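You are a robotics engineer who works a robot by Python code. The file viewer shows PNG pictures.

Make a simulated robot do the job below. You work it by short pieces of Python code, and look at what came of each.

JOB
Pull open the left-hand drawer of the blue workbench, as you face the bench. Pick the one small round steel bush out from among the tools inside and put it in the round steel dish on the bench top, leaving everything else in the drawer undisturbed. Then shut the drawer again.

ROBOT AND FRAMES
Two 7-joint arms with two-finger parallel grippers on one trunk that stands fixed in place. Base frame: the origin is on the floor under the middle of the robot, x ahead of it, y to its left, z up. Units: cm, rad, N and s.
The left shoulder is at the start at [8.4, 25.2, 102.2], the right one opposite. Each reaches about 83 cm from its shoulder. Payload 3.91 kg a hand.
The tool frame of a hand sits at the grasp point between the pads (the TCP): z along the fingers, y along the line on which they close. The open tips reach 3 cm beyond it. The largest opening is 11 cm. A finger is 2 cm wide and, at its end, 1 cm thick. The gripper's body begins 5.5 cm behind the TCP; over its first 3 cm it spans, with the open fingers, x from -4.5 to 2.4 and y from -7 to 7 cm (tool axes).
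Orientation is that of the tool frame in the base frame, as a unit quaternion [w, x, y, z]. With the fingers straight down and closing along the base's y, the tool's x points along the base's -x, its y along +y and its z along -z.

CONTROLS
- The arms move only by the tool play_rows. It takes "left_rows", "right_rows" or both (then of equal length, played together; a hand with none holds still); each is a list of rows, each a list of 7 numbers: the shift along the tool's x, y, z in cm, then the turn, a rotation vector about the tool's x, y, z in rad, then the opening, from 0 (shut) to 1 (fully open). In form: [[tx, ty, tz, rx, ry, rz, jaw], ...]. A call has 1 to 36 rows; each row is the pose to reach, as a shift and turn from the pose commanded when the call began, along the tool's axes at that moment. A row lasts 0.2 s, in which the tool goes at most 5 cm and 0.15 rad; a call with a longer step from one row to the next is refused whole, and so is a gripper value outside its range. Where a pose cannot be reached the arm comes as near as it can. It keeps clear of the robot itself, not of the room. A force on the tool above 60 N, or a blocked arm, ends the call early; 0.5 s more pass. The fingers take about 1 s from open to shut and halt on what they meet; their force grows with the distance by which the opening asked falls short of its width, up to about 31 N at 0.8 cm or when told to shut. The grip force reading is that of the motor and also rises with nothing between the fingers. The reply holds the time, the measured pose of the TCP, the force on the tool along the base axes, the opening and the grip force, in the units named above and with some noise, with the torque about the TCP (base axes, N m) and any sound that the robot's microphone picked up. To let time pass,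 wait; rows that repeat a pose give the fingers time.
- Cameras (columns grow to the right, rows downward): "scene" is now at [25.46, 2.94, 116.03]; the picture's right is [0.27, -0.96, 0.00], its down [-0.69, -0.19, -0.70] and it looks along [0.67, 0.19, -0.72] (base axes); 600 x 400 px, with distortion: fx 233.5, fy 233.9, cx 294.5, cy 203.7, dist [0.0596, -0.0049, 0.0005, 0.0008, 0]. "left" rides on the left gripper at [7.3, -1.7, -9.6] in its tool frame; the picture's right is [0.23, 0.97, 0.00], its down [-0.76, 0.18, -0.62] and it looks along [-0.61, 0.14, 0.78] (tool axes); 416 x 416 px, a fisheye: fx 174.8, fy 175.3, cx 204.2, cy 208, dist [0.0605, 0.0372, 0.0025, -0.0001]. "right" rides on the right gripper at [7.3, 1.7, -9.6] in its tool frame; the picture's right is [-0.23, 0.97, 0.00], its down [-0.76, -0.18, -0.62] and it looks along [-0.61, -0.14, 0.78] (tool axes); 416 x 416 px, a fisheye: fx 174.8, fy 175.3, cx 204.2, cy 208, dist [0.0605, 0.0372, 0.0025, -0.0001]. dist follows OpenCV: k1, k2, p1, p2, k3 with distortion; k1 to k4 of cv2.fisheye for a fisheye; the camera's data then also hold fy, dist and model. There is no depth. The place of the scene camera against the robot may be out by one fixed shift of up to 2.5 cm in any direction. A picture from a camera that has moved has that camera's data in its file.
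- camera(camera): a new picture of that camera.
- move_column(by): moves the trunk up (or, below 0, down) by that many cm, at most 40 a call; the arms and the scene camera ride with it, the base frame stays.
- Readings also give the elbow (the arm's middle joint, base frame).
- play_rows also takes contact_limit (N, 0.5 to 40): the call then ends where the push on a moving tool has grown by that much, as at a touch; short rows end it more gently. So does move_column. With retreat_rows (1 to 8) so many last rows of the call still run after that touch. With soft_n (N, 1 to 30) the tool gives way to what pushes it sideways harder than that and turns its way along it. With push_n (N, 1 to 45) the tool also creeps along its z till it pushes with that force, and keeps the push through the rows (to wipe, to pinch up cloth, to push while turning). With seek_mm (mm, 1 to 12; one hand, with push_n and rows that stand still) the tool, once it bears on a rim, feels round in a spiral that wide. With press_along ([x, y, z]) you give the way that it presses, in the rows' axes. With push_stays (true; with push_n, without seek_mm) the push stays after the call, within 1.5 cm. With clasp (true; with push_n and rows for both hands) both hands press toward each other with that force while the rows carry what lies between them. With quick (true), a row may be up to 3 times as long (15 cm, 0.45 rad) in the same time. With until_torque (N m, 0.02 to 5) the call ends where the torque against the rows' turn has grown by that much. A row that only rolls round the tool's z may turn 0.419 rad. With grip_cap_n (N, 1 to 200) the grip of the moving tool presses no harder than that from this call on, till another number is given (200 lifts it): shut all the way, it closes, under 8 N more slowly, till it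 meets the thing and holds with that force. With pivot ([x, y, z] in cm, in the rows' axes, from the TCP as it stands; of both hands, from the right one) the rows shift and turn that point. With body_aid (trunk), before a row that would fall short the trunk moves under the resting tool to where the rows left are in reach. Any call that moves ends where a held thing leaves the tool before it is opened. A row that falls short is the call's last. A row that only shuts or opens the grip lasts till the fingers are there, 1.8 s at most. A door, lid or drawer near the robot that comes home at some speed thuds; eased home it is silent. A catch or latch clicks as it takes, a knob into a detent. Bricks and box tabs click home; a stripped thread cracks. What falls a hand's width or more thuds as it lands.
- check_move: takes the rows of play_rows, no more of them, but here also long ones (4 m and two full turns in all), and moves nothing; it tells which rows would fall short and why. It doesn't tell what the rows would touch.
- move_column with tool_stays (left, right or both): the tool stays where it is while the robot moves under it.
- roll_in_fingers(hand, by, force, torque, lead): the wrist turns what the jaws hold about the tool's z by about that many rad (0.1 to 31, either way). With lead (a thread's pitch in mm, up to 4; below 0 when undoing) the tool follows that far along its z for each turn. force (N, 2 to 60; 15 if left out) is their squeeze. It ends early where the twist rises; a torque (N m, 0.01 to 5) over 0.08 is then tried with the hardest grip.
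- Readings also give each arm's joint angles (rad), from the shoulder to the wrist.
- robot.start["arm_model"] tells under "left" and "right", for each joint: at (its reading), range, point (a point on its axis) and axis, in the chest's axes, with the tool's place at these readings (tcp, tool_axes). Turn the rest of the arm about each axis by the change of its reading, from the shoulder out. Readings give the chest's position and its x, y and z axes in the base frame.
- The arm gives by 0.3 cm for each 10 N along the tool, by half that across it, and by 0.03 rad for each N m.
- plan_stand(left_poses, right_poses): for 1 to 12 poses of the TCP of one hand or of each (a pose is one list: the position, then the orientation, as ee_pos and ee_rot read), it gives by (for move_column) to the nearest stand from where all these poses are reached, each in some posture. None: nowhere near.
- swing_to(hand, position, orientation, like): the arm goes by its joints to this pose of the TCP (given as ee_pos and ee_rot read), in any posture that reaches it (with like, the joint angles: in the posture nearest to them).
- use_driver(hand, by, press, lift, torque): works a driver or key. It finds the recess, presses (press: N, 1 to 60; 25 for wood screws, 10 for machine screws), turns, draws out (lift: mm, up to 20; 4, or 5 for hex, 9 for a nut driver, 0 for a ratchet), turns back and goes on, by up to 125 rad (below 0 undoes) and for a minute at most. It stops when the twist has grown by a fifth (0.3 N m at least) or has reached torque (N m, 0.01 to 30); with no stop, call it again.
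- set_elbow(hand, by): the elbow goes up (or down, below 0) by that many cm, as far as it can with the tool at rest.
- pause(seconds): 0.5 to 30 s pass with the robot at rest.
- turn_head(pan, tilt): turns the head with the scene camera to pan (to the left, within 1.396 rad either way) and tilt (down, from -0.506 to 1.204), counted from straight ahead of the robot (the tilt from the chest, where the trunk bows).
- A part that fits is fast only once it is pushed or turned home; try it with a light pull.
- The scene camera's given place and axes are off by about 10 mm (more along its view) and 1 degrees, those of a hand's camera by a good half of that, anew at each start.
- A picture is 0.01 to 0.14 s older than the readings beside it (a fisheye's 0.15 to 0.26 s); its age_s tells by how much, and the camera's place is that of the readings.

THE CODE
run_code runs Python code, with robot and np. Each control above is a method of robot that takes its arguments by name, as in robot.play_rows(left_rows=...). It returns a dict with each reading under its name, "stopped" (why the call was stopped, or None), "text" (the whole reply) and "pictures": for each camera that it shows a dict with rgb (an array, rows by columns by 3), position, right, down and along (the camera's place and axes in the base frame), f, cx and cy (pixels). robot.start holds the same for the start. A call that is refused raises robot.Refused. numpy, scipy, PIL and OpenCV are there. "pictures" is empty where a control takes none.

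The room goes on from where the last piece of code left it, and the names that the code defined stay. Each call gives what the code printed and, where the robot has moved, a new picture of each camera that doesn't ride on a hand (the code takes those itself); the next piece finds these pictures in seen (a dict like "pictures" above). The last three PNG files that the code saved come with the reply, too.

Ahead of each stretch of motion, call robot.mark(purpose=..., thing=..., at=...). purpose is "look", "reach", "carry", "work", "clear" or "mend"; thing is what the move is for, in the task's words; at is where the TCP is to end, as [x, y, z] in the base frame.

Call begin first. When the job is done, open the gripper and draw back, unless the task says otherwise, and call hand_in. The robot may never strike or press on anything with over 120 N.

Request:
begin()

```text
The code runs in /workdir/runs/start0.
clock: 0.0
left_ee_pos: [44.08, 31.77, 113.83]
left_ee_rot: [0.0, -0.001, 1.0, -0.001]
left_contact_force: [1.5, 0.1, 0.2]
left_wrist_torque: [-0.02, 0.01, -0.03]
left_opening: 10.99
left_finger_force: 0.1
left_joint angles: [0.286, 2.368, 0.768, 1.663, 2.36, -1.745, 0.604]
left_elbow: [17.94, 46.93, 125.43]
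right_ee_pos: [41.38, -12.65, 109.44]
right_ee_rot: [0.0, 0.001, 1.0, 0.0]
right_contact_force: [0.0, 0.0, 1.2]
right_wrist_torque: [0.02, 0.0, 0.01]
right_opening: 10.97
right_finger_force: 0.0
right_joint angles: [2.545, 0.524, -1.183, 1.82, -1.073, 2.011, -1.665]
right_elbow: [36.31, -39.27, 114.24]
trunk travel left (down, up): [-28.2, 23.2]
chest position: [6.67, 0.03, 103.28]
chest axes: [[0.8237, 0.0, -0.567], [0.0, 1.0, 0.0], [0.567, 0.0, 0.8237]]
head pan, tilt: [0.274, 0.798]
at 0 s; pictures: scene
```

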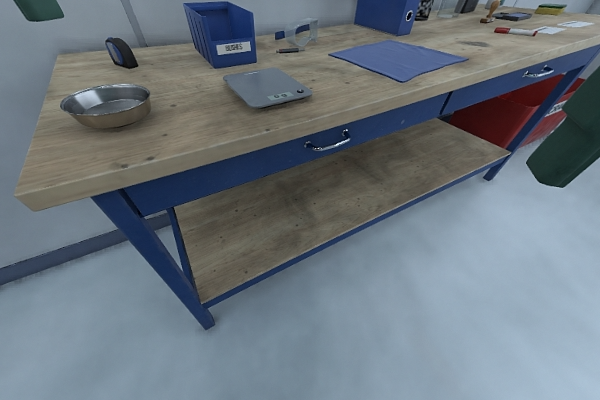

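```python
import cv2, json
from PIL import Image
print(robot.start.keys())
print(robot.start['text'])
print(robot.start['arm_model'])
P={}
for c in ['scene','left','right']:
    r=robot.camera(camera=c)
    p=r['pictures'][c]
    P[c]=p
    print(c,{k:v for k,v in p.items() if k!='rgb'})
    im=Image.fromarray(p['rgb']); im=im.resize((im.width*2,im.height*2),Image.LANCZOS); im.save(f'{c}0.png')
```

```text
dict_keys(['stopped', 'text', 'clock', 'left_ee_pos', 'left_ee_rot', 'left_contact_force', 'left_wrist_torque', 'left_opening', 'left_finger_force', 'left_joint angles', 'left_elbow', 'right_ee_pos', 'right_ee_rot', 'right_contact_force', 'right_wrist_torque', 'right_opening', 'right_finger_force', 'right_joint angles', 'right_elbow', 'trunk travel left (down, up)', 'chest position', 'chest axes', 'head pan, tilt', 'pictures', 'arm_model'])
clock: 0.0
left_ee_pos: [44.08, 31.77, 113.83]
left_ee_rot: [0.0, -0.001, 1.0, -0.001]
left_contact_force: [1.5, 0.1, 0.2]
left_wrist_torque: [-0.02, 0.01, -0.03]
left_opening: 10.99
left_finger_force: 0.1
left_joint angles: [0.286, 2.368, 0.768, 1.663, 2.36, -1.745, 0.604]
left_elbow: [17.94, 46.93, 125.43]
right_ee_pos: [41.38, -12.65, 109.44]
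right_ee_rot: [0.0, 0.001, 1.0, 0.0]
right_contact_force: [0.0, 0.0, 1.2]
right_wrist_torque: [0.02, 0.0, 0.01]
right_opening: 10.97
right_finger_force: 0.0
right_joint angles: [2.545, 0.524, -1.183, 1.82, -1.073, 2.011, -1.665]
right_elbow: [36.31, -39.27, 114.24]
trunk travel left (down, up): [-28.2, 23.2]
chest position: [6.67, 0.03, 103.28]
chest axes: [[0.8237, 0.0, -0.567], [0.0, 1.0, 0.0], [0.567, 0.0, 0.8237]]
head pan, tilt: [0.274, 0.798]
{'left': {'at': [0.28588, 2.36771, 0.7676, 1.6626, 2.35881, -1.74481, 0.60423], 'range': [[-1.15192, 2.96706], [-0.40143, 2.56563], [-2.56563, 2.56563], [0.03491, 2.51327], [-2.86234, 2.86234], [-2.00713, 2.00713], [-3.00197, 3.00197]], 'point': [[2.0, 18.2, 0.0], [2.0, 25.2, 0.0], [-0.01, 32.18, 6.85], [-3.05, 46.97, 24.84], [2.1, 43.43, 33.0], [14.0, 31.76, 45.6], [17.12, 31.76, 41.07]], 'axis': [[0.0, -1.0, 0.0], [0.9594, 0.0, 0.282], [0.2017, -0.6989, -0.6862], [0.8081, 0.5146, -0.2866], [-0.5696, 0.5586, -0.6029], [-0.467, -0.8236, -0.3218], [-0.5675, 0.0, 0.8234]], 'slides': [False, False, False, False, False, False, False], 'tcp': [24.78, 31.76, 29.95], 'tool_axes': [[-0.8234, -0.0011, -0.5675], [-0.0009, 1.0, -0.0006], [0.5675, 0.0, -0.8234]]}, 'right': {'at': [2.54417, 0.5236, -1.18403, 1.82003, -1.07338, 2.00992, -1.66539], 'range': [[-1.15192, 2.96706], [-0.40143, 2.56563], [-2.56563, 2.56563], [0.03491, 2.51327], [-2.86234, 2.86234], [-2.00713, 2.00713], [-3.00197, 3.00197]], 'point': [[2.0, -18.2, 0.0], [2.0, -25.2, 0.0], [6.86, -30.19, 7.15], [18.06, -39.43, 25.61], [17.77, -31.44, 32.07], [14.22, -12.63, 40.42], [17.34, -12.62, 35.9]], 'axis': [[0.0, -1.0, 0.0], [0.8267, 0.0, -0.5626], [0.4872, -0.5, 0.716], [-0.8718, -0.3267, 0.3651], [-0.1699, 0.9006, 0.4001], [-0.8197, 0.0961, -0.5646], [0.5673, 0.0008, -0.8235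]], 'slides': [False, False, False, False, False, False, False], 'tcp': [25.0, -12.61, 24.78], 'tool_axes': [[-0.8235, 0.0017, -0.5673], [0.001, 1.0, 0.0016], [0.5673, 0.0008, -0.8235]]}}
scene {'position': array([ 25.46,   2.94, 116.03]), 'right': array([ 0.2704, -0.9627,  0.    ]), 'down': array([-0.6895, -0.1937, -0.698 ]), 'along': array([ 0.672 ,  0.1887, -0.7161]), 'f': 233.5, 'cx': 294.5, 'cy': 203.7, 'fy': 233.9, 'dist': array([ 0.0596, -0.0049,  0.0005,  0.0008,  0.    ]), 'model': 'radial', 'age_s': 0.087}
left {'position': array([ 36.75,  30.08, 123.41]), 'right': array([-2.275e-01,  9.738e-01,  8.000e-04]), 'down': array([0.7622, 0.1775, 0.6225]), 'along': array([ 0.6061,  0.1423, -0.7825]), 'f': 174.8, 'cx': 204.2, 'cy': 208.0, 'fy': 175.3, 'dist': array([ 0.0605,  0.0372,  0.0025, -0.0001]), 'model': 'fisheye', 'age_s': 0.228}
right {'position': array([ 34.06, -10.97, 119.07]), 'right': array([2.286e-01, 9.736e-01, 5.000e-04]), 'down': array([ 0.7602, -0.1789,  0.6246]), 'along': array([ 0.6081, -0.1423, -0.781 ]), 'f': 174.8, 'cx': 204.2, 'cy': 208.0, 'fy': 175.3, 'dist': array([ 0.0605,  0.0372,  0.0025, -0.0001]), 'model': 'fisheye', 'age_s': 0.198}
at 0 s; pictures: scene0.png, left0.png, right0.png
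```

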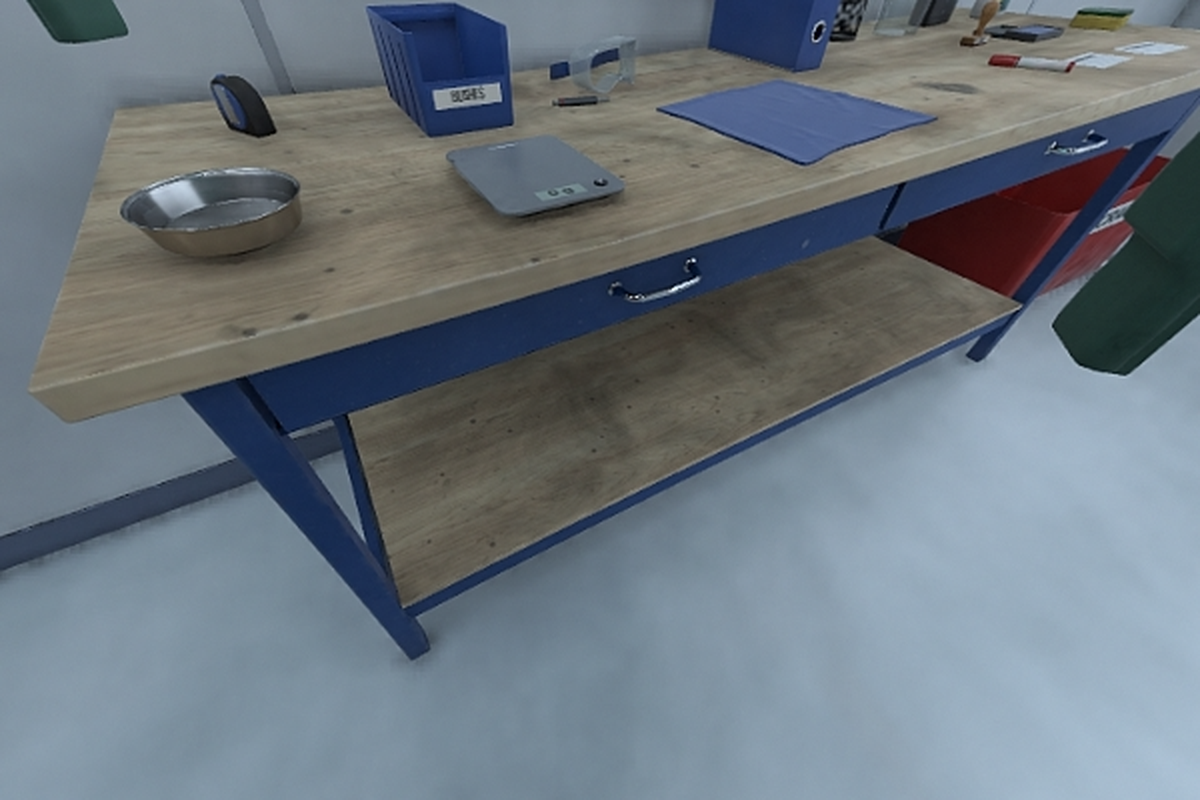

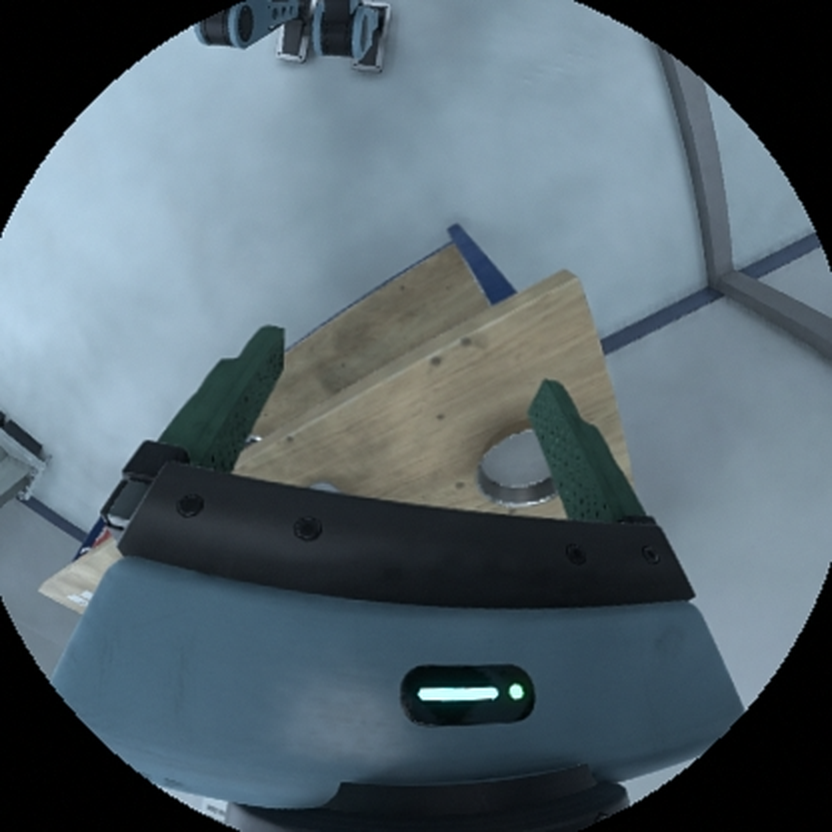

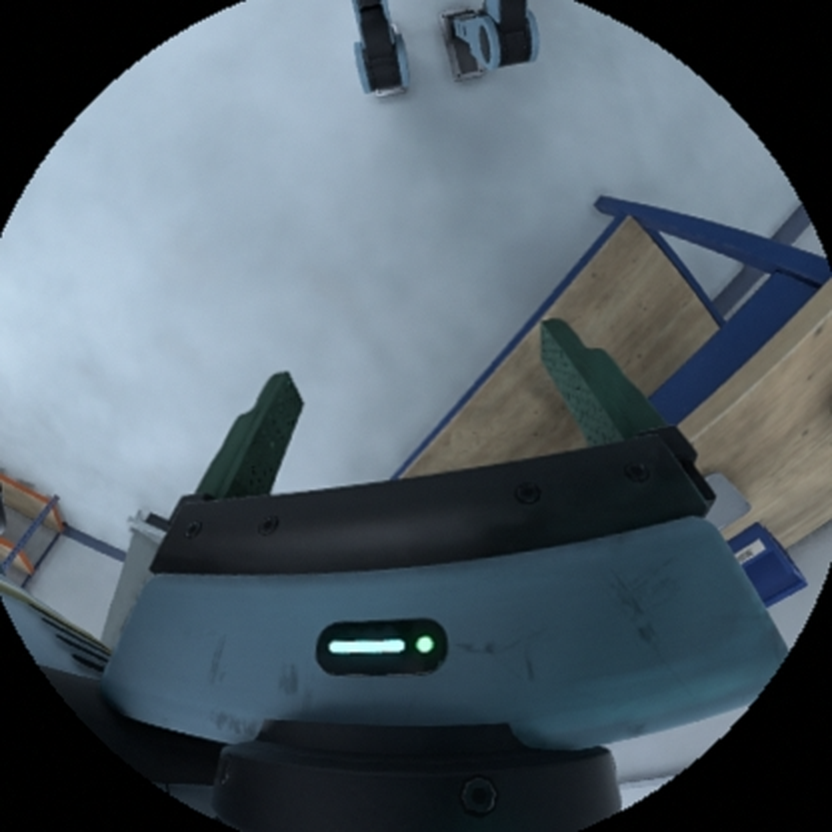

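```python
from scipy.spatial.transform import Rotation as Rot
from scipy.optimize import least_squares
np.set_printoptions(precision=3,suppress=True,linewidth=160)
def K(p): return np.array([[p['f'],0,p['cx']],[0,p['fy'],p['cy']],[0,0,1.]])
def ray(p,u,v):
    pt=np.array([[[u,v]]],float)
    if p['model']=='fisheye': n=cv2.fisheye.undistortPoints(pt,K(p),np.array(p['dist'],float))[0,0]
    else: n=cv2.undistortPoints(pt,K(p),np.array(p['dist'],float))[0,0]
    d=n[0]*np.array(p['right'])+n[1]*np.array(p['down'])+np.array(p['along'])
    return np.array(p['position'],float),d/np.linalg.norm(d)
def proj(p,X):
    X=np.atleast_2d(np.array(X,float))-np.array(p['position'])
    c=np.stack([X@np.array(p['right']),X@np.array(p['down']),X@np.array(p['along'])],1)
    if p['model']=='fisheye':
        r=np.hypot(c[:,0],c[:,1]); th=np.arctan2(r,c[:,2]); k=p['dist']
        td=th*(1+k[0]*th**2+k[1]*th**4+k[2]*th**6+k[3]*th**8)
        return np.stack([p['f']*td*c[:,0]/r+p['cx'],p['fy']*td*c[:,1]/r+p['cy']],1)
    return cv2.projectPoints(c.reshape(-1,1,3),np.zeros(3),np.zeros(3),K(p),np.array(p['dist'],float))[0][:,0]
def onz(p,u,v,z):
    o,d=ray(p,u,v); return o+d*(z-o[2])/d[2]
def tri(*obs):
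    A=np.zeros((3,3));b=np.zeros(3);rs=[]
    for p,u,v in obs:
        o,d=ray(p,u,v);M=np.eye(3)-np.outer(d,d);A+=M;b+=M@o;rs.append((o,d))
    X=np.linalg.solve(A,b)
    return X,[round(float(np.linalg.norm(np.cross(X-o,d))),2) for o,d in rs]
def crop(p,u0,v0,u1,v1,s,name,grid=10,gain=1.0):
    a=p['rgb'][v0:v1,u0:u1]
    a=np.clip(a.astype(float)*gain,0,255).astype(np.uint8)
    a=cv2.resize(a,None,fx=s,fy=s,interpolation=cv2.INTER_CUBIC).copy()
    if grid:
        for u in range((u0+grid-1)//grid*grid,u1,grid):
            x=int((u-u0+.5)*s); cv2.line(a,(x,0),(x,8),(255,255,0),1); cv2.putText(a,str(u),(x-12,20),0,.4,(255,255,0),1)
        for v in range((v0+grid-1)//grid*grid,v1,grid):
            y=int((v-v0+.5)*s); cv2.line(a,(0,y),(8,y),(255,255,0),1); cv2.putText(a,str(v),(10,y+4),0,.4,(255,255,0),1)
    Image.fromarray(a).save(name)
S,L,R=P['scene'],P['left'],P['right']
h=lambda x:(x+.5)/2-.5
print('knot1',tri((S,h(248),h(331)),(L,h(466),h(342))))
print('knot2',tri((S,h(300),h(317)),(L,h(436),h(360))))
print('knot3',tri((S,h(329),h(270)),(L,h(440),h(416))))
print('knot4',tri((S,h(346),h(210)),(L,h(460),h(485))))
print('corner',tri((S,h(30),h(388)),(L,h(580),h(279))))
print('foot',tri((S,h(412),h(659)),(L,h(453),h(224)),(R,h(596),h(202))))
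print('foot z0',onz(S,h(412),h(659),0),onz(S,h(977),h(362),0))
crop(S,280,110,380,170,10,'a.png',gain=1.4)
crop(S,0,60,170,230,6,'b.png',gain=1.2)
crop(L,100,100,330,270,5,'c.png')
```

```text
knot1 (array([50.073, 39.514, 91.591]), [0.66, 0.66])
knot2 (array([53.023, 37.107, 91.449]), [0.51, 0.51])
knot3 (array([60.05 , 39.422, 91.74 ]), [0.3, 0.3])
knot4 (array([71.167, 45.368, 92.138]), [0.05, 0.05])
corner (array([40.457, 48.503, 91.351]), [0.87, 0.87])
foot (array([49.872, 48.555,  1.289]), [2.64, 0.81, 2.97])
foot z0 [47.994 50.654 -0.   ] [195.695 -97.438   0.   ]
at 0 s; pictures: a.png, b.png, c.png
```

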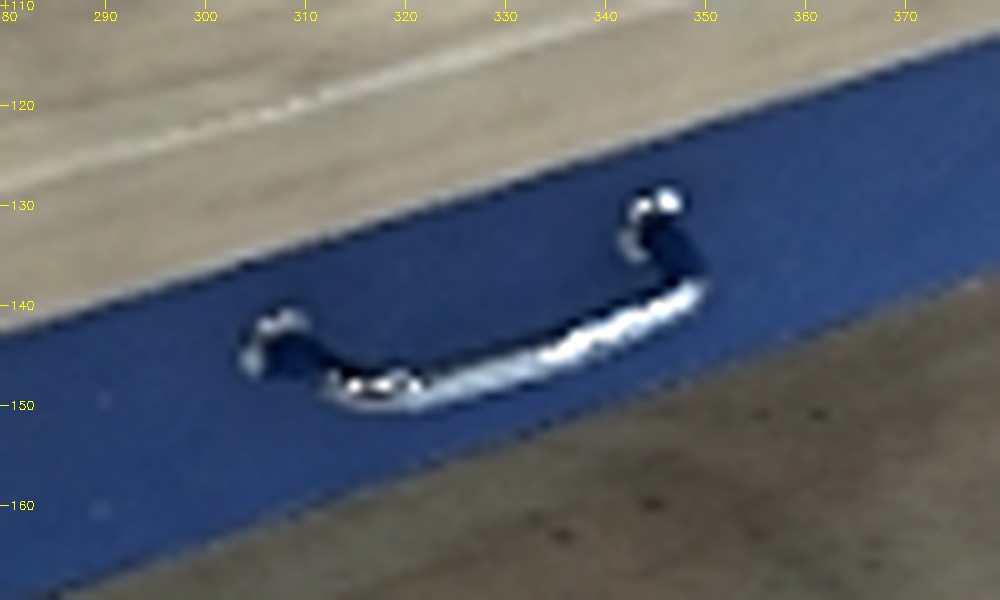

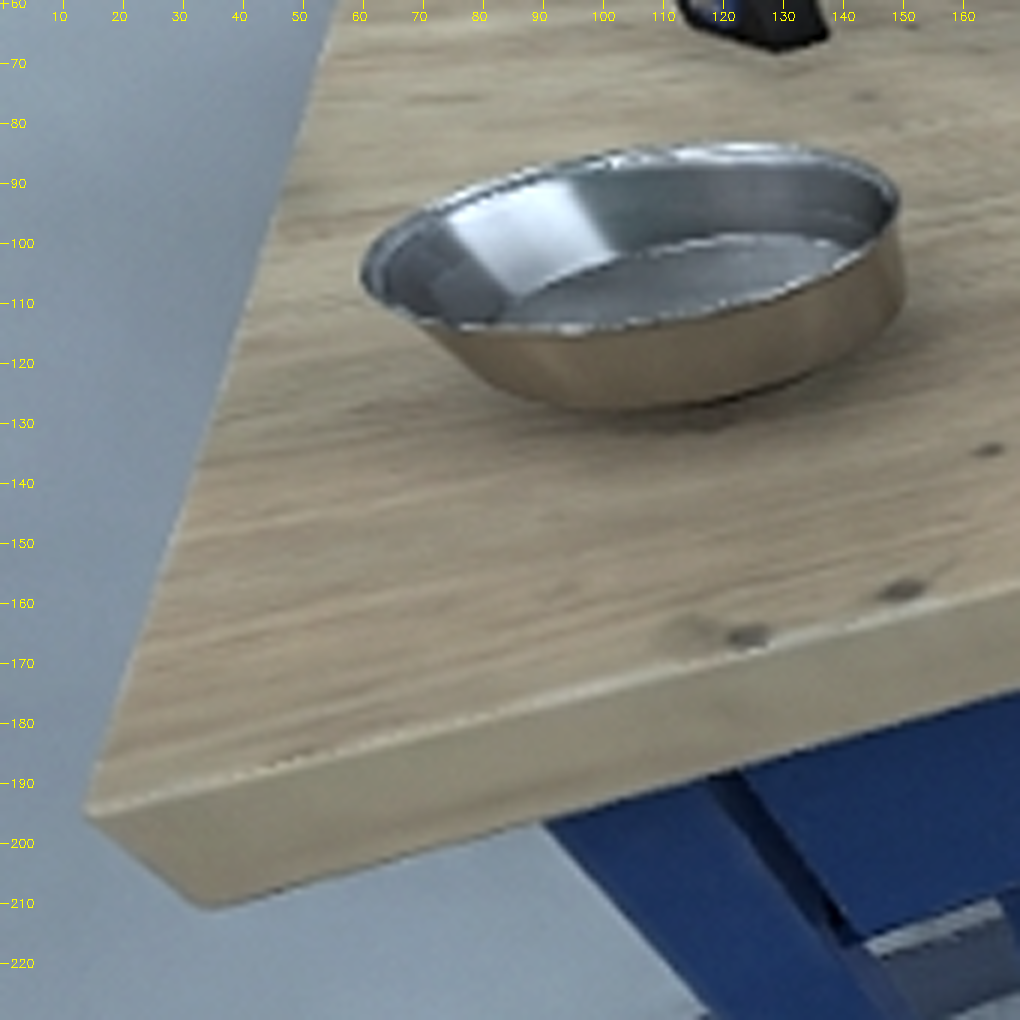

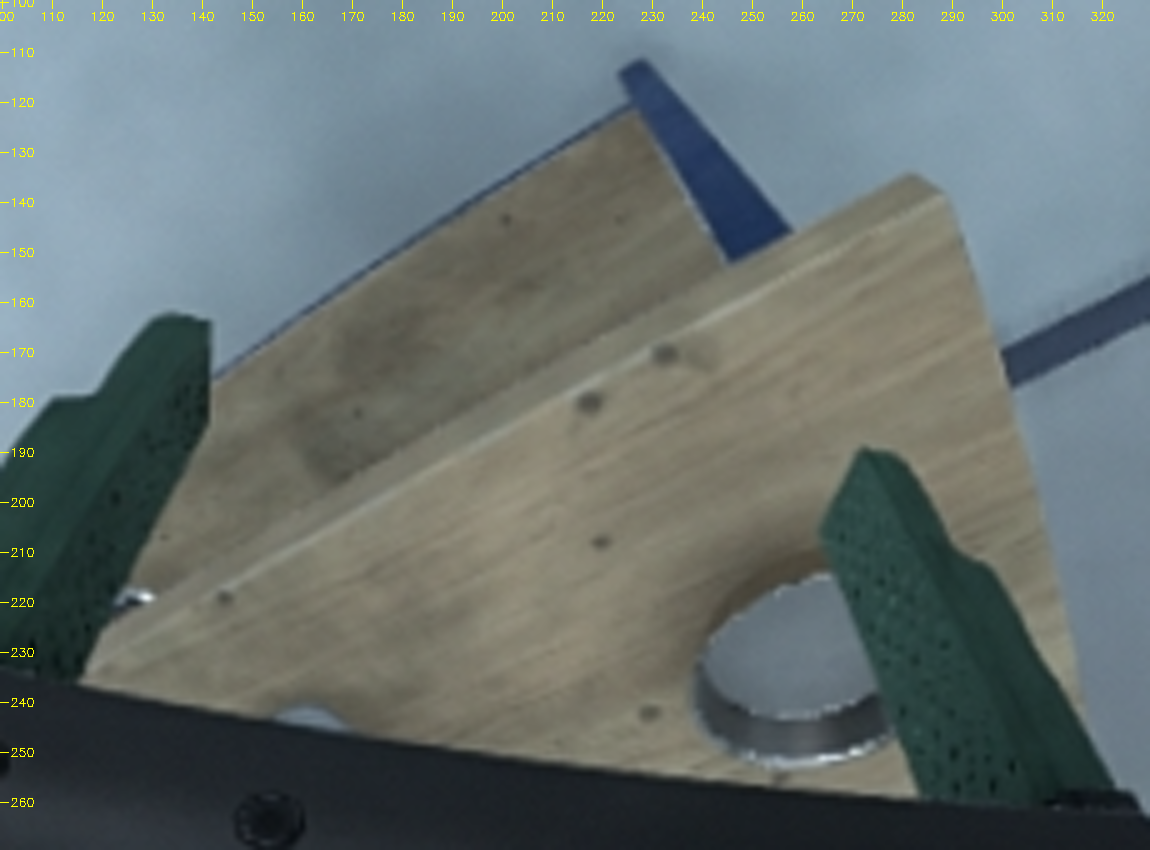

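```python
def avg(c,n=6):
    ps=[robot.camera(camera=c)['pictures'][c] for i in range(n)]
    p=dict(ps[-1]); p['rgb']=np.mean([q['rgb'].astype(float) for q in ps],0).round().astype(np.uint8)
    for k in ['position','right','down','along']: p[k]=np.mean([q[k] for q in ps],0)
    return p
S,L,R=avg('scene'),avg('left'),avg('right')
crop(R,180,80,416,320,5,'a.png',gain=1.3)
crop(S,80,110,330,340,5,'b.png',gain=1.4)
crop(S,380,20,600,200,5,'c.png',gain=1.4)
```

```text
at 0 s; pictures: a.png, b.png, c.png
```

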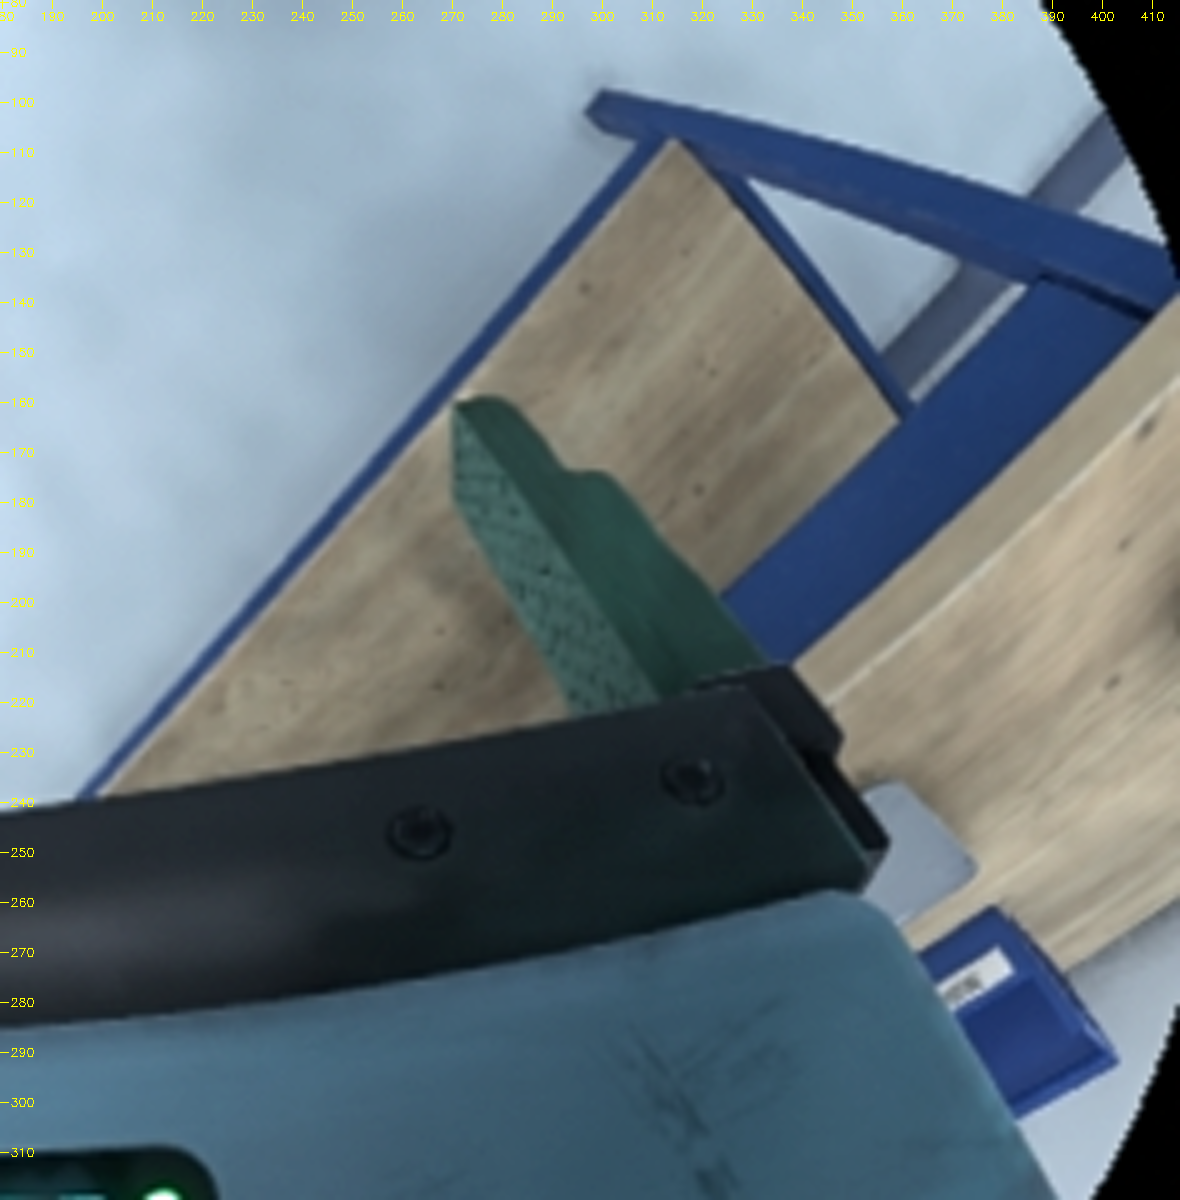

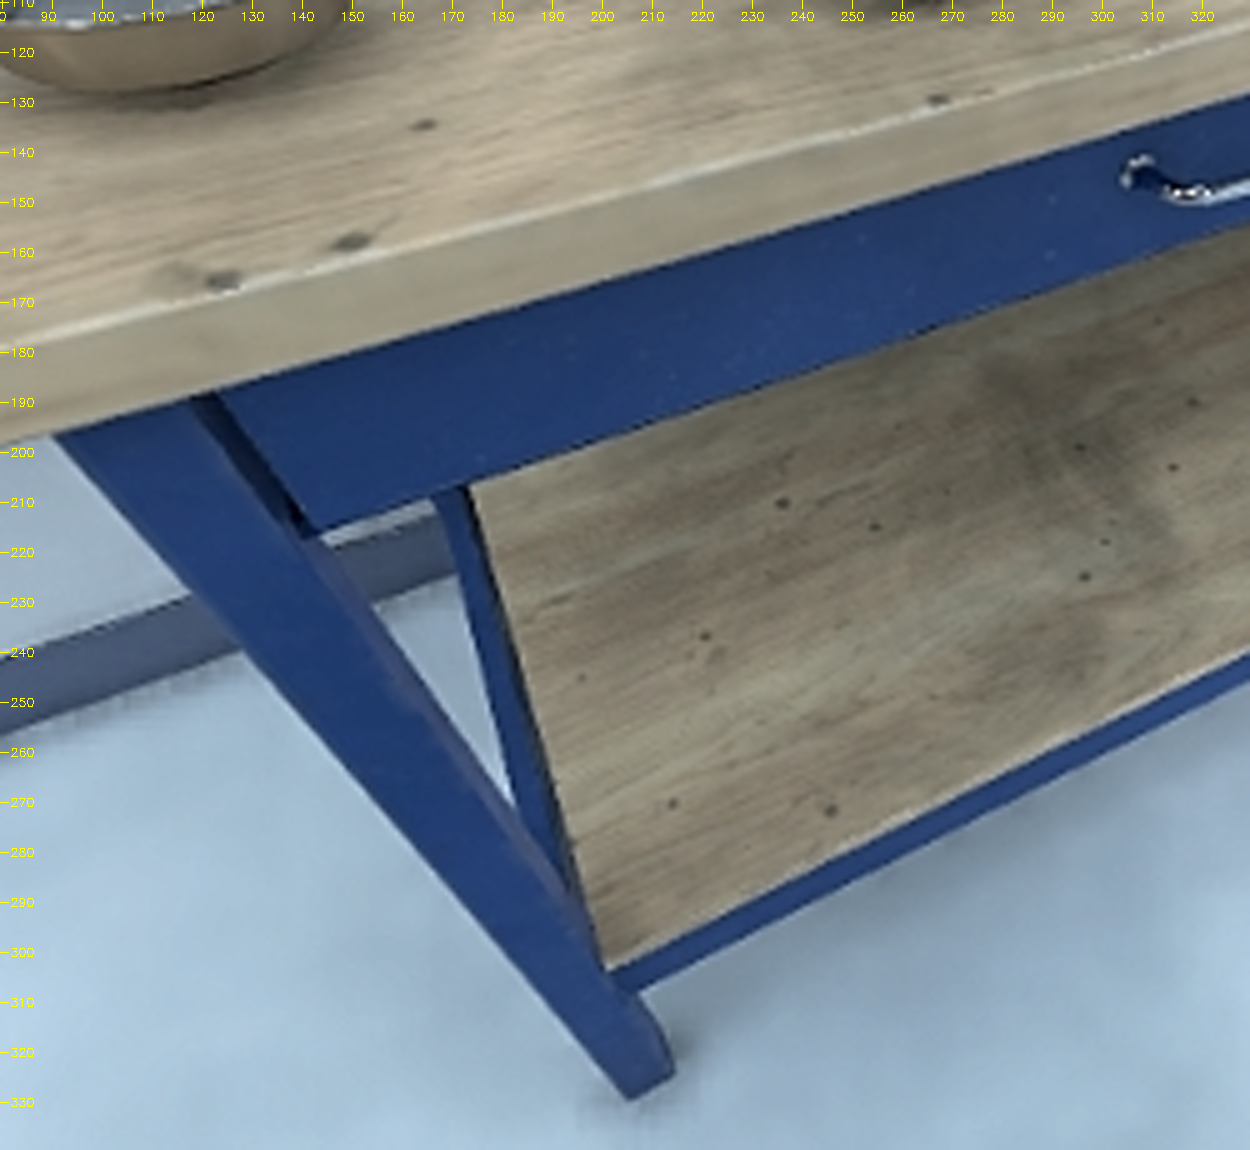

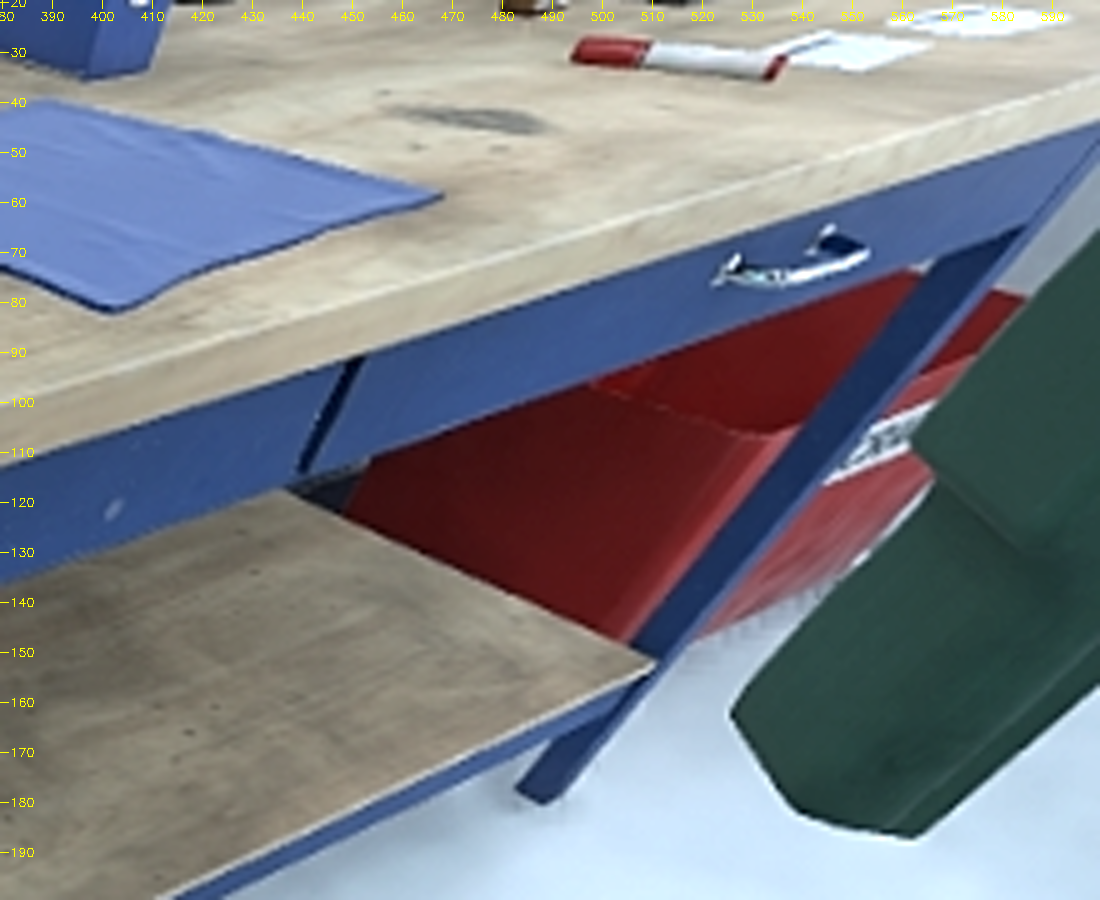

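```python
def adj(p,e):
    q=dict(p); A=np.stack([p['right'],p['down'],p['along']],1)
    A2=A@Rot.from_rotvec(e[3:]).as_matrix()
    q['position']=np.array(p['position'])+A@e[:3]; q['right'],q['down'],q['along']=A2.T
    return q
feat={'k1':('T',dict(S=(124,165.5),L=(232.5,170.3))),
'k2':('T',dict(S=(149.8,158),L=(217.5,180),R=(408.5,165))),
'k3':('T',dict(S=(164.3,134.4),L=(219.7,208),R=(404.5,188))),
'k4':('T',dict(S=(172.8,104.8),L=(229.5,242.3),R=(402,216))),
'k5':('T',dict(S=(267,129.4),L=(144.5,219.3))),
'c':('T',dict(S=(14.5,194.5),L=(289,138.5))),
's1':('S',dict(S=(245.7,271.7),L=(200.8,143.3),R=(296.5,137))),
's2':('S',dict(S=(214,270.3),L=(223.5,143.3),R=(317.3,129.7))),
's3':('S',dict(S=(220.6,236.8),R=(321.8,154))),
's4':('S',dict(S=(236.2,210.2),R=(319.4,177.5))),
's6':('S',dict(S=(296.5,224.9),L=(171,182))),
'sc':('S',dict(S=(201,303.5),R=(314.3,107.3),L=(226.5,121.3))),
'dbl':('',dict(S=(143,216.5),R=(387.5,134.5))),
'f1':('F',dict(S=(205.8,329.7),L=(228,111),R=(300,97.5))),
'f2':('F',dict(S=(214.7,324),L=(223,114),R=(296.3,102))),
}
cams=dict(S=S,L=L,R=R)
names=list(feat)
X0=np.array([tri(*[(cams[c],*uv) for c,uv in feat[n][1].items()])[0] for n in names])
def res(x,verbose=False):
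    C={c:adj(cams[c],x[6*i:6*i+6]) for i,c in enumerate('SLR')}
    H,Hs=x[18:20]; X=x[20:].reshape(-1,3); r=[]
    r+=list(x[0:3]/[1,1,1.5])+list(x[3:6]/.012)
    for i in (6,12): r+=list(x[i:i+3]/.45)+list(x[i+3:i+6]/.007)
    for n,Xi in zip(names,X):
        t,o=feat[n]
        for c,uv in o.items():
            e=(proj(C[c],Xi)[0]-uv); r+=list(e/.5)
            if verbose: print(n,c,e.round(1),Xi.round(1))
        if t: r.append((Xi[2]-dict(T=H,S=Hs,F=0)[t])/.1)
    return np.array(r)
sol=least_squares(res,np.r_[np.zeros(18),91.5,20,X0.ravel()],loss='soft_l1')
res(sol.x,True); print(sol.x[:20])
E=dict(S=sol.x[:6],L=sol.x[6:12],R=sol.x[12:18]); H=sol.x[18]
S1=adj(S,E['S'])
for uv in [(14.5,194.5),(100,175.3),(200,148.7),(300,123),(380,99.8),(500,64.5),(590,38.3)]: print(onz(S1,*uv,H))
zb=sol.x[20:].reshape(-1,3)[names.index('dbl')][2]
for uv in [(143,216.5),(200,197.3),(300,164.3),(380,136),(439,114.8),(500,95),(560,73.5)]: print(onz(S1,*uv,zb))
print(onz(S1,214.7,324,0),onz(S1,488,180.5,0))
```

```text
k1 S [ 0.2 -0. ] [51.8 40.  89.4]
k1 L [ 0.2 -0.1] [51.8 40.  89.4]
k2 S [0.2 0. ] [54.9 37.5 89.4]
k2 L [ 0.2 -0.1] [54.9 37.5 89.4]
k2 R [0.2 0. ] [54.9 37.5 89.4]
k3 S [0.  0.2] [62.4 40.1 89.4]
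k3 L [ 0.1 -0. ] [62.4 40.1 89.4]
k3 R [-0.1  0.1] [62.4 40.1 89.4]
k4 S [-0.   0.3] [74.6 46.7 89.4]
k4 L [-0.   0.3] [74.6 46.7 89.4]
k4 R [ 0.  -0.1] [74.6 46.7 89.4]
k5 S [-0.1 -0.3] [70.7 21.4 89.4]
k5 L [-0.2 -0.2] [70.7 21.4 89.4]
c S [-0.2 -0. ] [41.8 49.1 89.4]
c L [-0.5  0.2] [41.8 49.1 89.4]
s1 S [0.  0.1] [68.5 35.6 23.5]
s1 L [-0. -0.] [68.5 35.6 23.5]
s1 R [0.1 0.1] [68.5 35.6 23.5]
s2 S [-0.1  0.1] [65.6 48.7 23.6]
s2 L [0.3 0.2] [65.6 48.7 23.6]
s2 R [-0.6  0.1] [65.6 48.7 23.6]
s3 S [0.2 0.1] [81.8 54.3 23.5]
s3 R [0.3 0. ] [81.8 54.3 23.5]
s4 S [-0.   0.1] [99.3 54.8 23.5]
s4 R [0.  0.1] [99.3 54.8 23.5]
s6 S [-0.1  0. ] [98.4 21.8 23.5]
s6 L [-0.1  0.1] [98.4 21.8 23.5]
sc S [ 0.1 -0.3] [52.4 46.5 23.5]
sc R [ 0.1 -0.1] [52.4 46.5 23.5]
sc L [-0.1 -0.5] [52.4 46.5 23.5]
dbl S [-0.  -0.1] [52.7 45.8 73.4]
dbl R [-0.1 -0.1] [52.7 45.8 73.4]
f1 S [-0.  -0.2] [49.4 49.6 -0. ]
f1 L [-0. -0.] [49.4 49.6 -0. ]
f1 R [-0.2 -0.3] [49.4 49.6 -0. ]
f2 S [-0.   0.1] [52.3 46.9  0. ]
f2 L [-0.   0.2] [52.3 46.9  0. ]
f2 R [-0. -0.] [52.3 46.9  0. ]
[ 0.341 -0.574  2.848 -0.005  0.002 -0.003  0.088 -0.102  0.183 -0.006 -0.002  0.004 -0.111  0.001 -0.297  0.006  0.001 -0.006 89.393 23.542]
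[41.801 48.997 89.393]
[48.593 41.603 89.393]
[60.056 30.806 89.393]
[75.191 15.253 89.393]
[92.075 -1.164 89.393]
[126.574 -35.449  89.393]
[162.796 -72.187  89.393]
[52.699 45.761 73.358]
[61.664 36.989 73.358]
[81.718 16.628 73.358]
[103.963  -5.058  73.358]
[124.626 -25.163  73.358]
[148.342 -50.073  73.358]
[179.367 -80.761  73.358]
[52.358 46.921  0.   ] [195.221 -95.809   0.   ]
at 0 s; pictures: none, as the robot has not moved
```

```python
av=np.array([1,-1,0])/2**.5; nv=np.array([1,1,0])/2**.5; zv=np.array([0,0,1.])
B=lambda X:np.array([np.dot(X,av),np.dot(X,nv),X[2]])
W=lambda a,n,z:a*av+n*nv+z*zv
def onn(p,u,v,n):
    o,d=ray(p,u,v); return o+d*(n-o@nv)/(d@nv)
m1=onn(S1,307.2,144.2,69.7);m2=onn(S1,344.8,131.8,69.7)
print(B(m1),B(m2),(m1+m2)/2)
zh=(m1[2]+m2[2])/2
for uv in [(316,148),(325,147),(333,144.7),(341,141.6),(348,138.3)]: print(B(onz(S1,*uv,zh)),onz(S1,*uv,zh))
print('top underside',B(onn(S1,300,136.7,64.1)))
L1=adj(L,E['L'])
rimS=[(60,105),(70,95),(90,87.5),(110,84),(130,83.7),(145,88),(149.3,94),(140,102.5),(120,111),(100,114.3),(80,114),(66,111)]
rimL=[(239,234),(242,226),(250,219),(262,214.3),(241,243),(248,250),(260,252.7),(272,250.5)]
def rr(x):
    return [np.linalg.norm(onz(S1,*uv,x[2])[:2]-x[:2])-x[3] for uv in rimS]+[np.linalg.norm(onz(L1,*uv,x[2])[:2]-x[:2])-x[3] for uv in rimL]
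s=least_squares(rr,[65,52,94,8]);print(s.x,s.fun,B(s.x[:3]))
dish=s.x
```

```text
[48.271 69.7   79.216] [61.13  69.7   79.408] [87.964 10.606 79.312]
[49.285 66.816 79.312] [82.096 12.396 79.312]
[51.673 66.033 79.312] [83.23  10.154 79.312]
[54.219 65.899 79.312] [84.936  8.259 79.312]
[57.069 66.09  79.312] [87.087  6.379 79.312]
[59.827 66.509 79.312] [89.333  4.725 79.312]
top underside [42.553 64.1   85.947]
[65.125 53.056 93.785  7.476] [-0.185 -0.217  0.061  0.249  0.296  0.073  0.2   -0.055  0.275  0.153 -0.172 -0.22  -0.254  0.199  0.299  0.143 -0.688 -0.427  0.053  0.217] [ 8.534 83.566 93.785]
at 0 s; pictures: none, as the robot has not moved
```

```python
def quat(M): q=Rot.from_matrix(M).as_quat(); return [q[3],q[0],q[1],q[2]]
def mat(q): return Rot.from_quat([q[1],q[2],q[3],q[0]]).as_matrix()
def frame(z,y):
    z=np.array(z,float);z/=np.linalg.norm(z);y=np.array(y,float);y-=z*(y@z);y/=np.linalg.norm(y);return np.stack([np.cross(y,z),y,z],1)
def pose(p,M): return [float(v) for v in list(p)+quat(M)]
def dirn(yaw,pitch):
    yaw,pitch=np.radians([yaw,pitch]);return np.array([np.cos(yaw)*np.cos(pitch),np.sin(yaw)*np.cos(pitch),-np.sin(pitch)])
for hand in ['right','left']:
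  for yaw in [45,35,25,10]:
    for pitch in [0,15]:
      for s in [1,-1]:
        M=frame(dirn(yaw,pitch),[0,0,s])
        ps=[pose(W(54.7,n,79.3),M) for n in (65.3,50,32)]
        try:
            r=robot.plan_stand(**{hand+'_poses':ps}); print(hand,yaw,pitch,s,r['text'][:200])
        except robot.Refused as e: print(hand,yaw,pitch,s,'ref',e)
```

```text
right 45 0 1 by: -20.0
right 45 0 -1 by: -20.0
right 45 15 1 by: None
right 45 15 -1 by: None
right 35 0 1 by: -20.0
right 35 0 -1 by: -20.0
right 35 15 1 by: -20.0
right 35 15 -1 by: -20.0
right 25 0 1 by: -20.0
right 25 0 -1 by: -20.0
right 25 15 1 by: -20.0
right 25 15 -1 by: -20.0
right 10 0 1 by: -20.0
right 10 0 -1 by: -20.0
right 10 15 1 by: -20.0
right 10 15 -1 by: -20.0
left 45 0 1 by: None
left 45 0 -1 by: None
left 45 15 1 by: None
left 45 15 -1 by: None
left 35 0 1 by: None
left 35 0 -1 by: None
left 35 15 1 by: None
left 35 15 -1 by: None
left 25 0 1 by: None
left 25 0 -1 by: None
left 25 15 1 by: None
left 25 15 -1 by: None
left 10 0 1 by: None
left 10 0 -1 by: None
left 10 15 1 by: None
left 10 15 -1 by: None
at 0 s; pictures: scene
```

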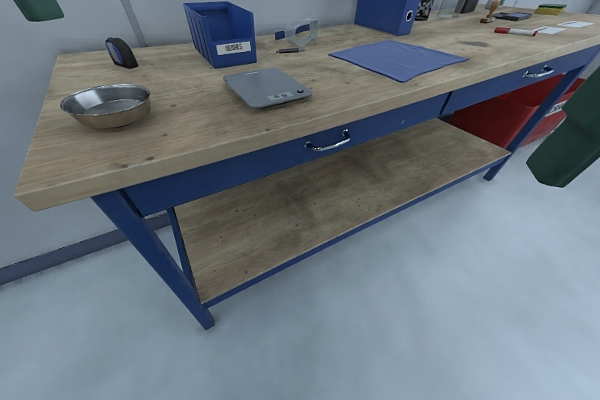

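```python
for yaw in [45,25]:
  for n in [66,65,64,63,62,61,60,59,58,56]:
    M=frame(dirn(yaw,0),[0,0,1])
    r=robot.plan_stand(right_poses=[pose(W(54.7,n,79.3),M)]); print(yaw,n,r['text'])
# reach envelope straight ahead of right shoulder
for z in [60,70,80,90,100,110,120,130]:
    out=[]
    for x in range(84,100,1):
        r=robot.plan_stand(right_poses=[pose([x,-25.2,z],frame([1,0,0],[0,0,1]))]); out.append((x,r['by']))
    print(z,out)
```

```text
45 66 by: None
45 65 by: -20.0
45 64 by: -20.0
45 63 by: -20.0
45 62 by: -20.0
45 61 by: -20.0
45 60 by: -20.0
45 59 by: -20.0
45 58 by: -20.0
45 56 by: -20.0
25 66 by: -20.0
25 65 by: -20.0
25 64 by: -20.0
25 63 by: -20.0
25 62 by: -20.0
25 61 by: -20.0
25 60 by: -20.0
25 59 by: -20.0
25 58 by: -20.0
25 56 by: -20.0
60 [(84, -20.0), (85, -20.0), (86, -20.0), (87, -20.0), (88, -20.0), (89, -20.0), (90, -20.0), (91, None), (92, None), (93, None), (94, None), (95, None), (96, None), (97, None), (98, None), (99, None)]
70 [(84, -20.0), (85, -20.0), (86, -20.0), (87, -20.0), (88, -20.0), (89, -20.0), (90, -20.0), (91, -20.0), (92, -20.0), (93, None), (94, None), (95, None), (96, None), (97, None), (98, None), (99, None)]
80 [(84, -20.0), (85, -20.0), (86, -20.0), (87, -20.0), (88, -20.0), (89, -20.0), (90, -20.0), (91, -20.0), (92, -20.0), (93, -20.0), (94, None), (95, None), (96, None), (97, None), (98, None), (99, None)]
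90 [(84, -20.0), (85, -20.0), (86, -20.0), (87, -20.0), (88, -20.0), (89, -20.0), (90, -20.0), (91, -20.0), (92, -20.0), (93, -20.0), (94, None), (95, None), (96, None), (97, None), (98, None), (99, None)]
100 [(84, -10.0), (85, -10.0), (86, -10.0), (87, -10.0), (88, -20.0), (89, -20.0), (90, -20.0), (91, None), (92, None), (93, None), (94, None), (95, None), (96, None), (97, None), (98, None), (99, None)]
110 [(84, 0.0), (85, 0.0), (86, 0.0), (87, 0.0), (88, -10.0), (89, None), (90, None), (91, None), (92, None), (93, None), (94, None), (95, None), (96, None), (97, None), (98, None), (99, None)]
120 [(84, 10.0), (85, 0.0), (86, 10.0), (87, None), (88, None), (89, None), (90, None), (91, None), (92, None), (93, None), (94, None), (95, None), (96, None), (97, None), (98, None), (99, None)]
130 [(84, 10.0), (85, None), (86, None), (87, None), (88, None), (89, None), (90, None), (91, None), (92, None), (93, None), (94, None), (95, None), (96, None), (97, None), (98, None), (99, None)]
at 0 s; pictures: scene
```

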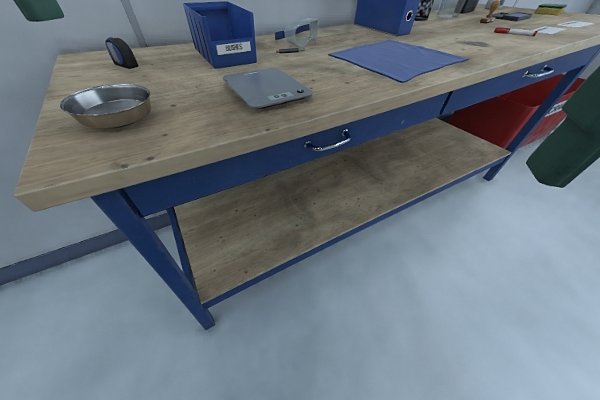

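```python
robot.mark(purpose='reach',thing='handle of the left-hand drawer',at=[float(v) for v in W(54.7,65.3,79.3)])
r=robot.move_column(by=-20); print(r['text']); last=r
S2,L2,R2=avg('scene'),avg('left'),avg('right')
for p in (S2,L2,R2): print({k:v for k,v in p.items() if k in('position','right','down','along')})
crop(L2,0,0,416,416,2,'a.png',grid=50)
crop(R2,0,0,416,416,2,'b.png',grid=50)
crop(S2,0,0,600,400,2,'c.png',grid=50)
```

```text
clock: 2.3
left_ee_pos: [44.01, 31.73, 99.8]
left_ee_rot: [0.001, -0.001, 1.0, 0.0]
left_contact_force: [0.6, 0.2, -0.3]
left_wrist_torque: [0.04, 0.0, 0.03]
left_opening: 10.99
left_finger_force: 0.0
left_joint angles: [0.496, 2.297, 0.808, 1.763, 2.368, -1.798, 0.682]
left_elbow: [19.5, 48.64, 109.99]
right_ee_pos: [44.15, -12.51, 92.06]
right_ee_rot: [-0.044, 0.001, 0.999, -0.001]
right_contact_force: [-0.2, -0.2, -0.7]
right_wrist_torque: [0.02, 0.05, 0.02]
right_opening: 10.97
right_finger_force: 0.1
right_joint angles: [2.597, 0.527, -1.161, 1.857, -1.051, 2.014, -1.621]
right_elbow: [40.63, -39.69, 96.78]
right hand out of reach, approached as far as the arm can: row 1 (row 1: the arm would meet the robot's body; short by 5.7 cm and 0.0 rad)
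trunk travel left (down, up): [-13.9, 37.5]
chest position: [10.32, -0.12, 88.65]
chest axes: [[0.7357, 0.0001, -0.6773], [0.0, 1.0, 0.0001], [0.6773, 0.0, 0.7357]]
head pan, tilt: [0.274, 0.798]
the right hand was carried 2.8 cm aside
{'position': array([ 30.57,   2.93, 100.12]), 'right': array([ 0.271, -0.963,  0.   ]), 'down': array([-0.689, -0.194, -0.698]), 'along': array([ 0.672,  0.189, -0.716])}
{'position': array([ 36.65,  29.99, 109.4 ]), 'right': array([-0.229,  0.973,  0.001]), 'down': array([0.76 , 0.178, 0.625]), 'along': array([ 0.609,  0.144, -0.78 ])}
{'position': array([ 37.72, -11.01, 102.11]), 'right': array([ 0.229,  0.973, -0.021]), 'down': array([ 0.811, -0.179,  0.557]), 'along': array([ 0.539, -0.144, -0.83 ])}
at 2 s; pictures: scene, a.png, b.png, c.png
```

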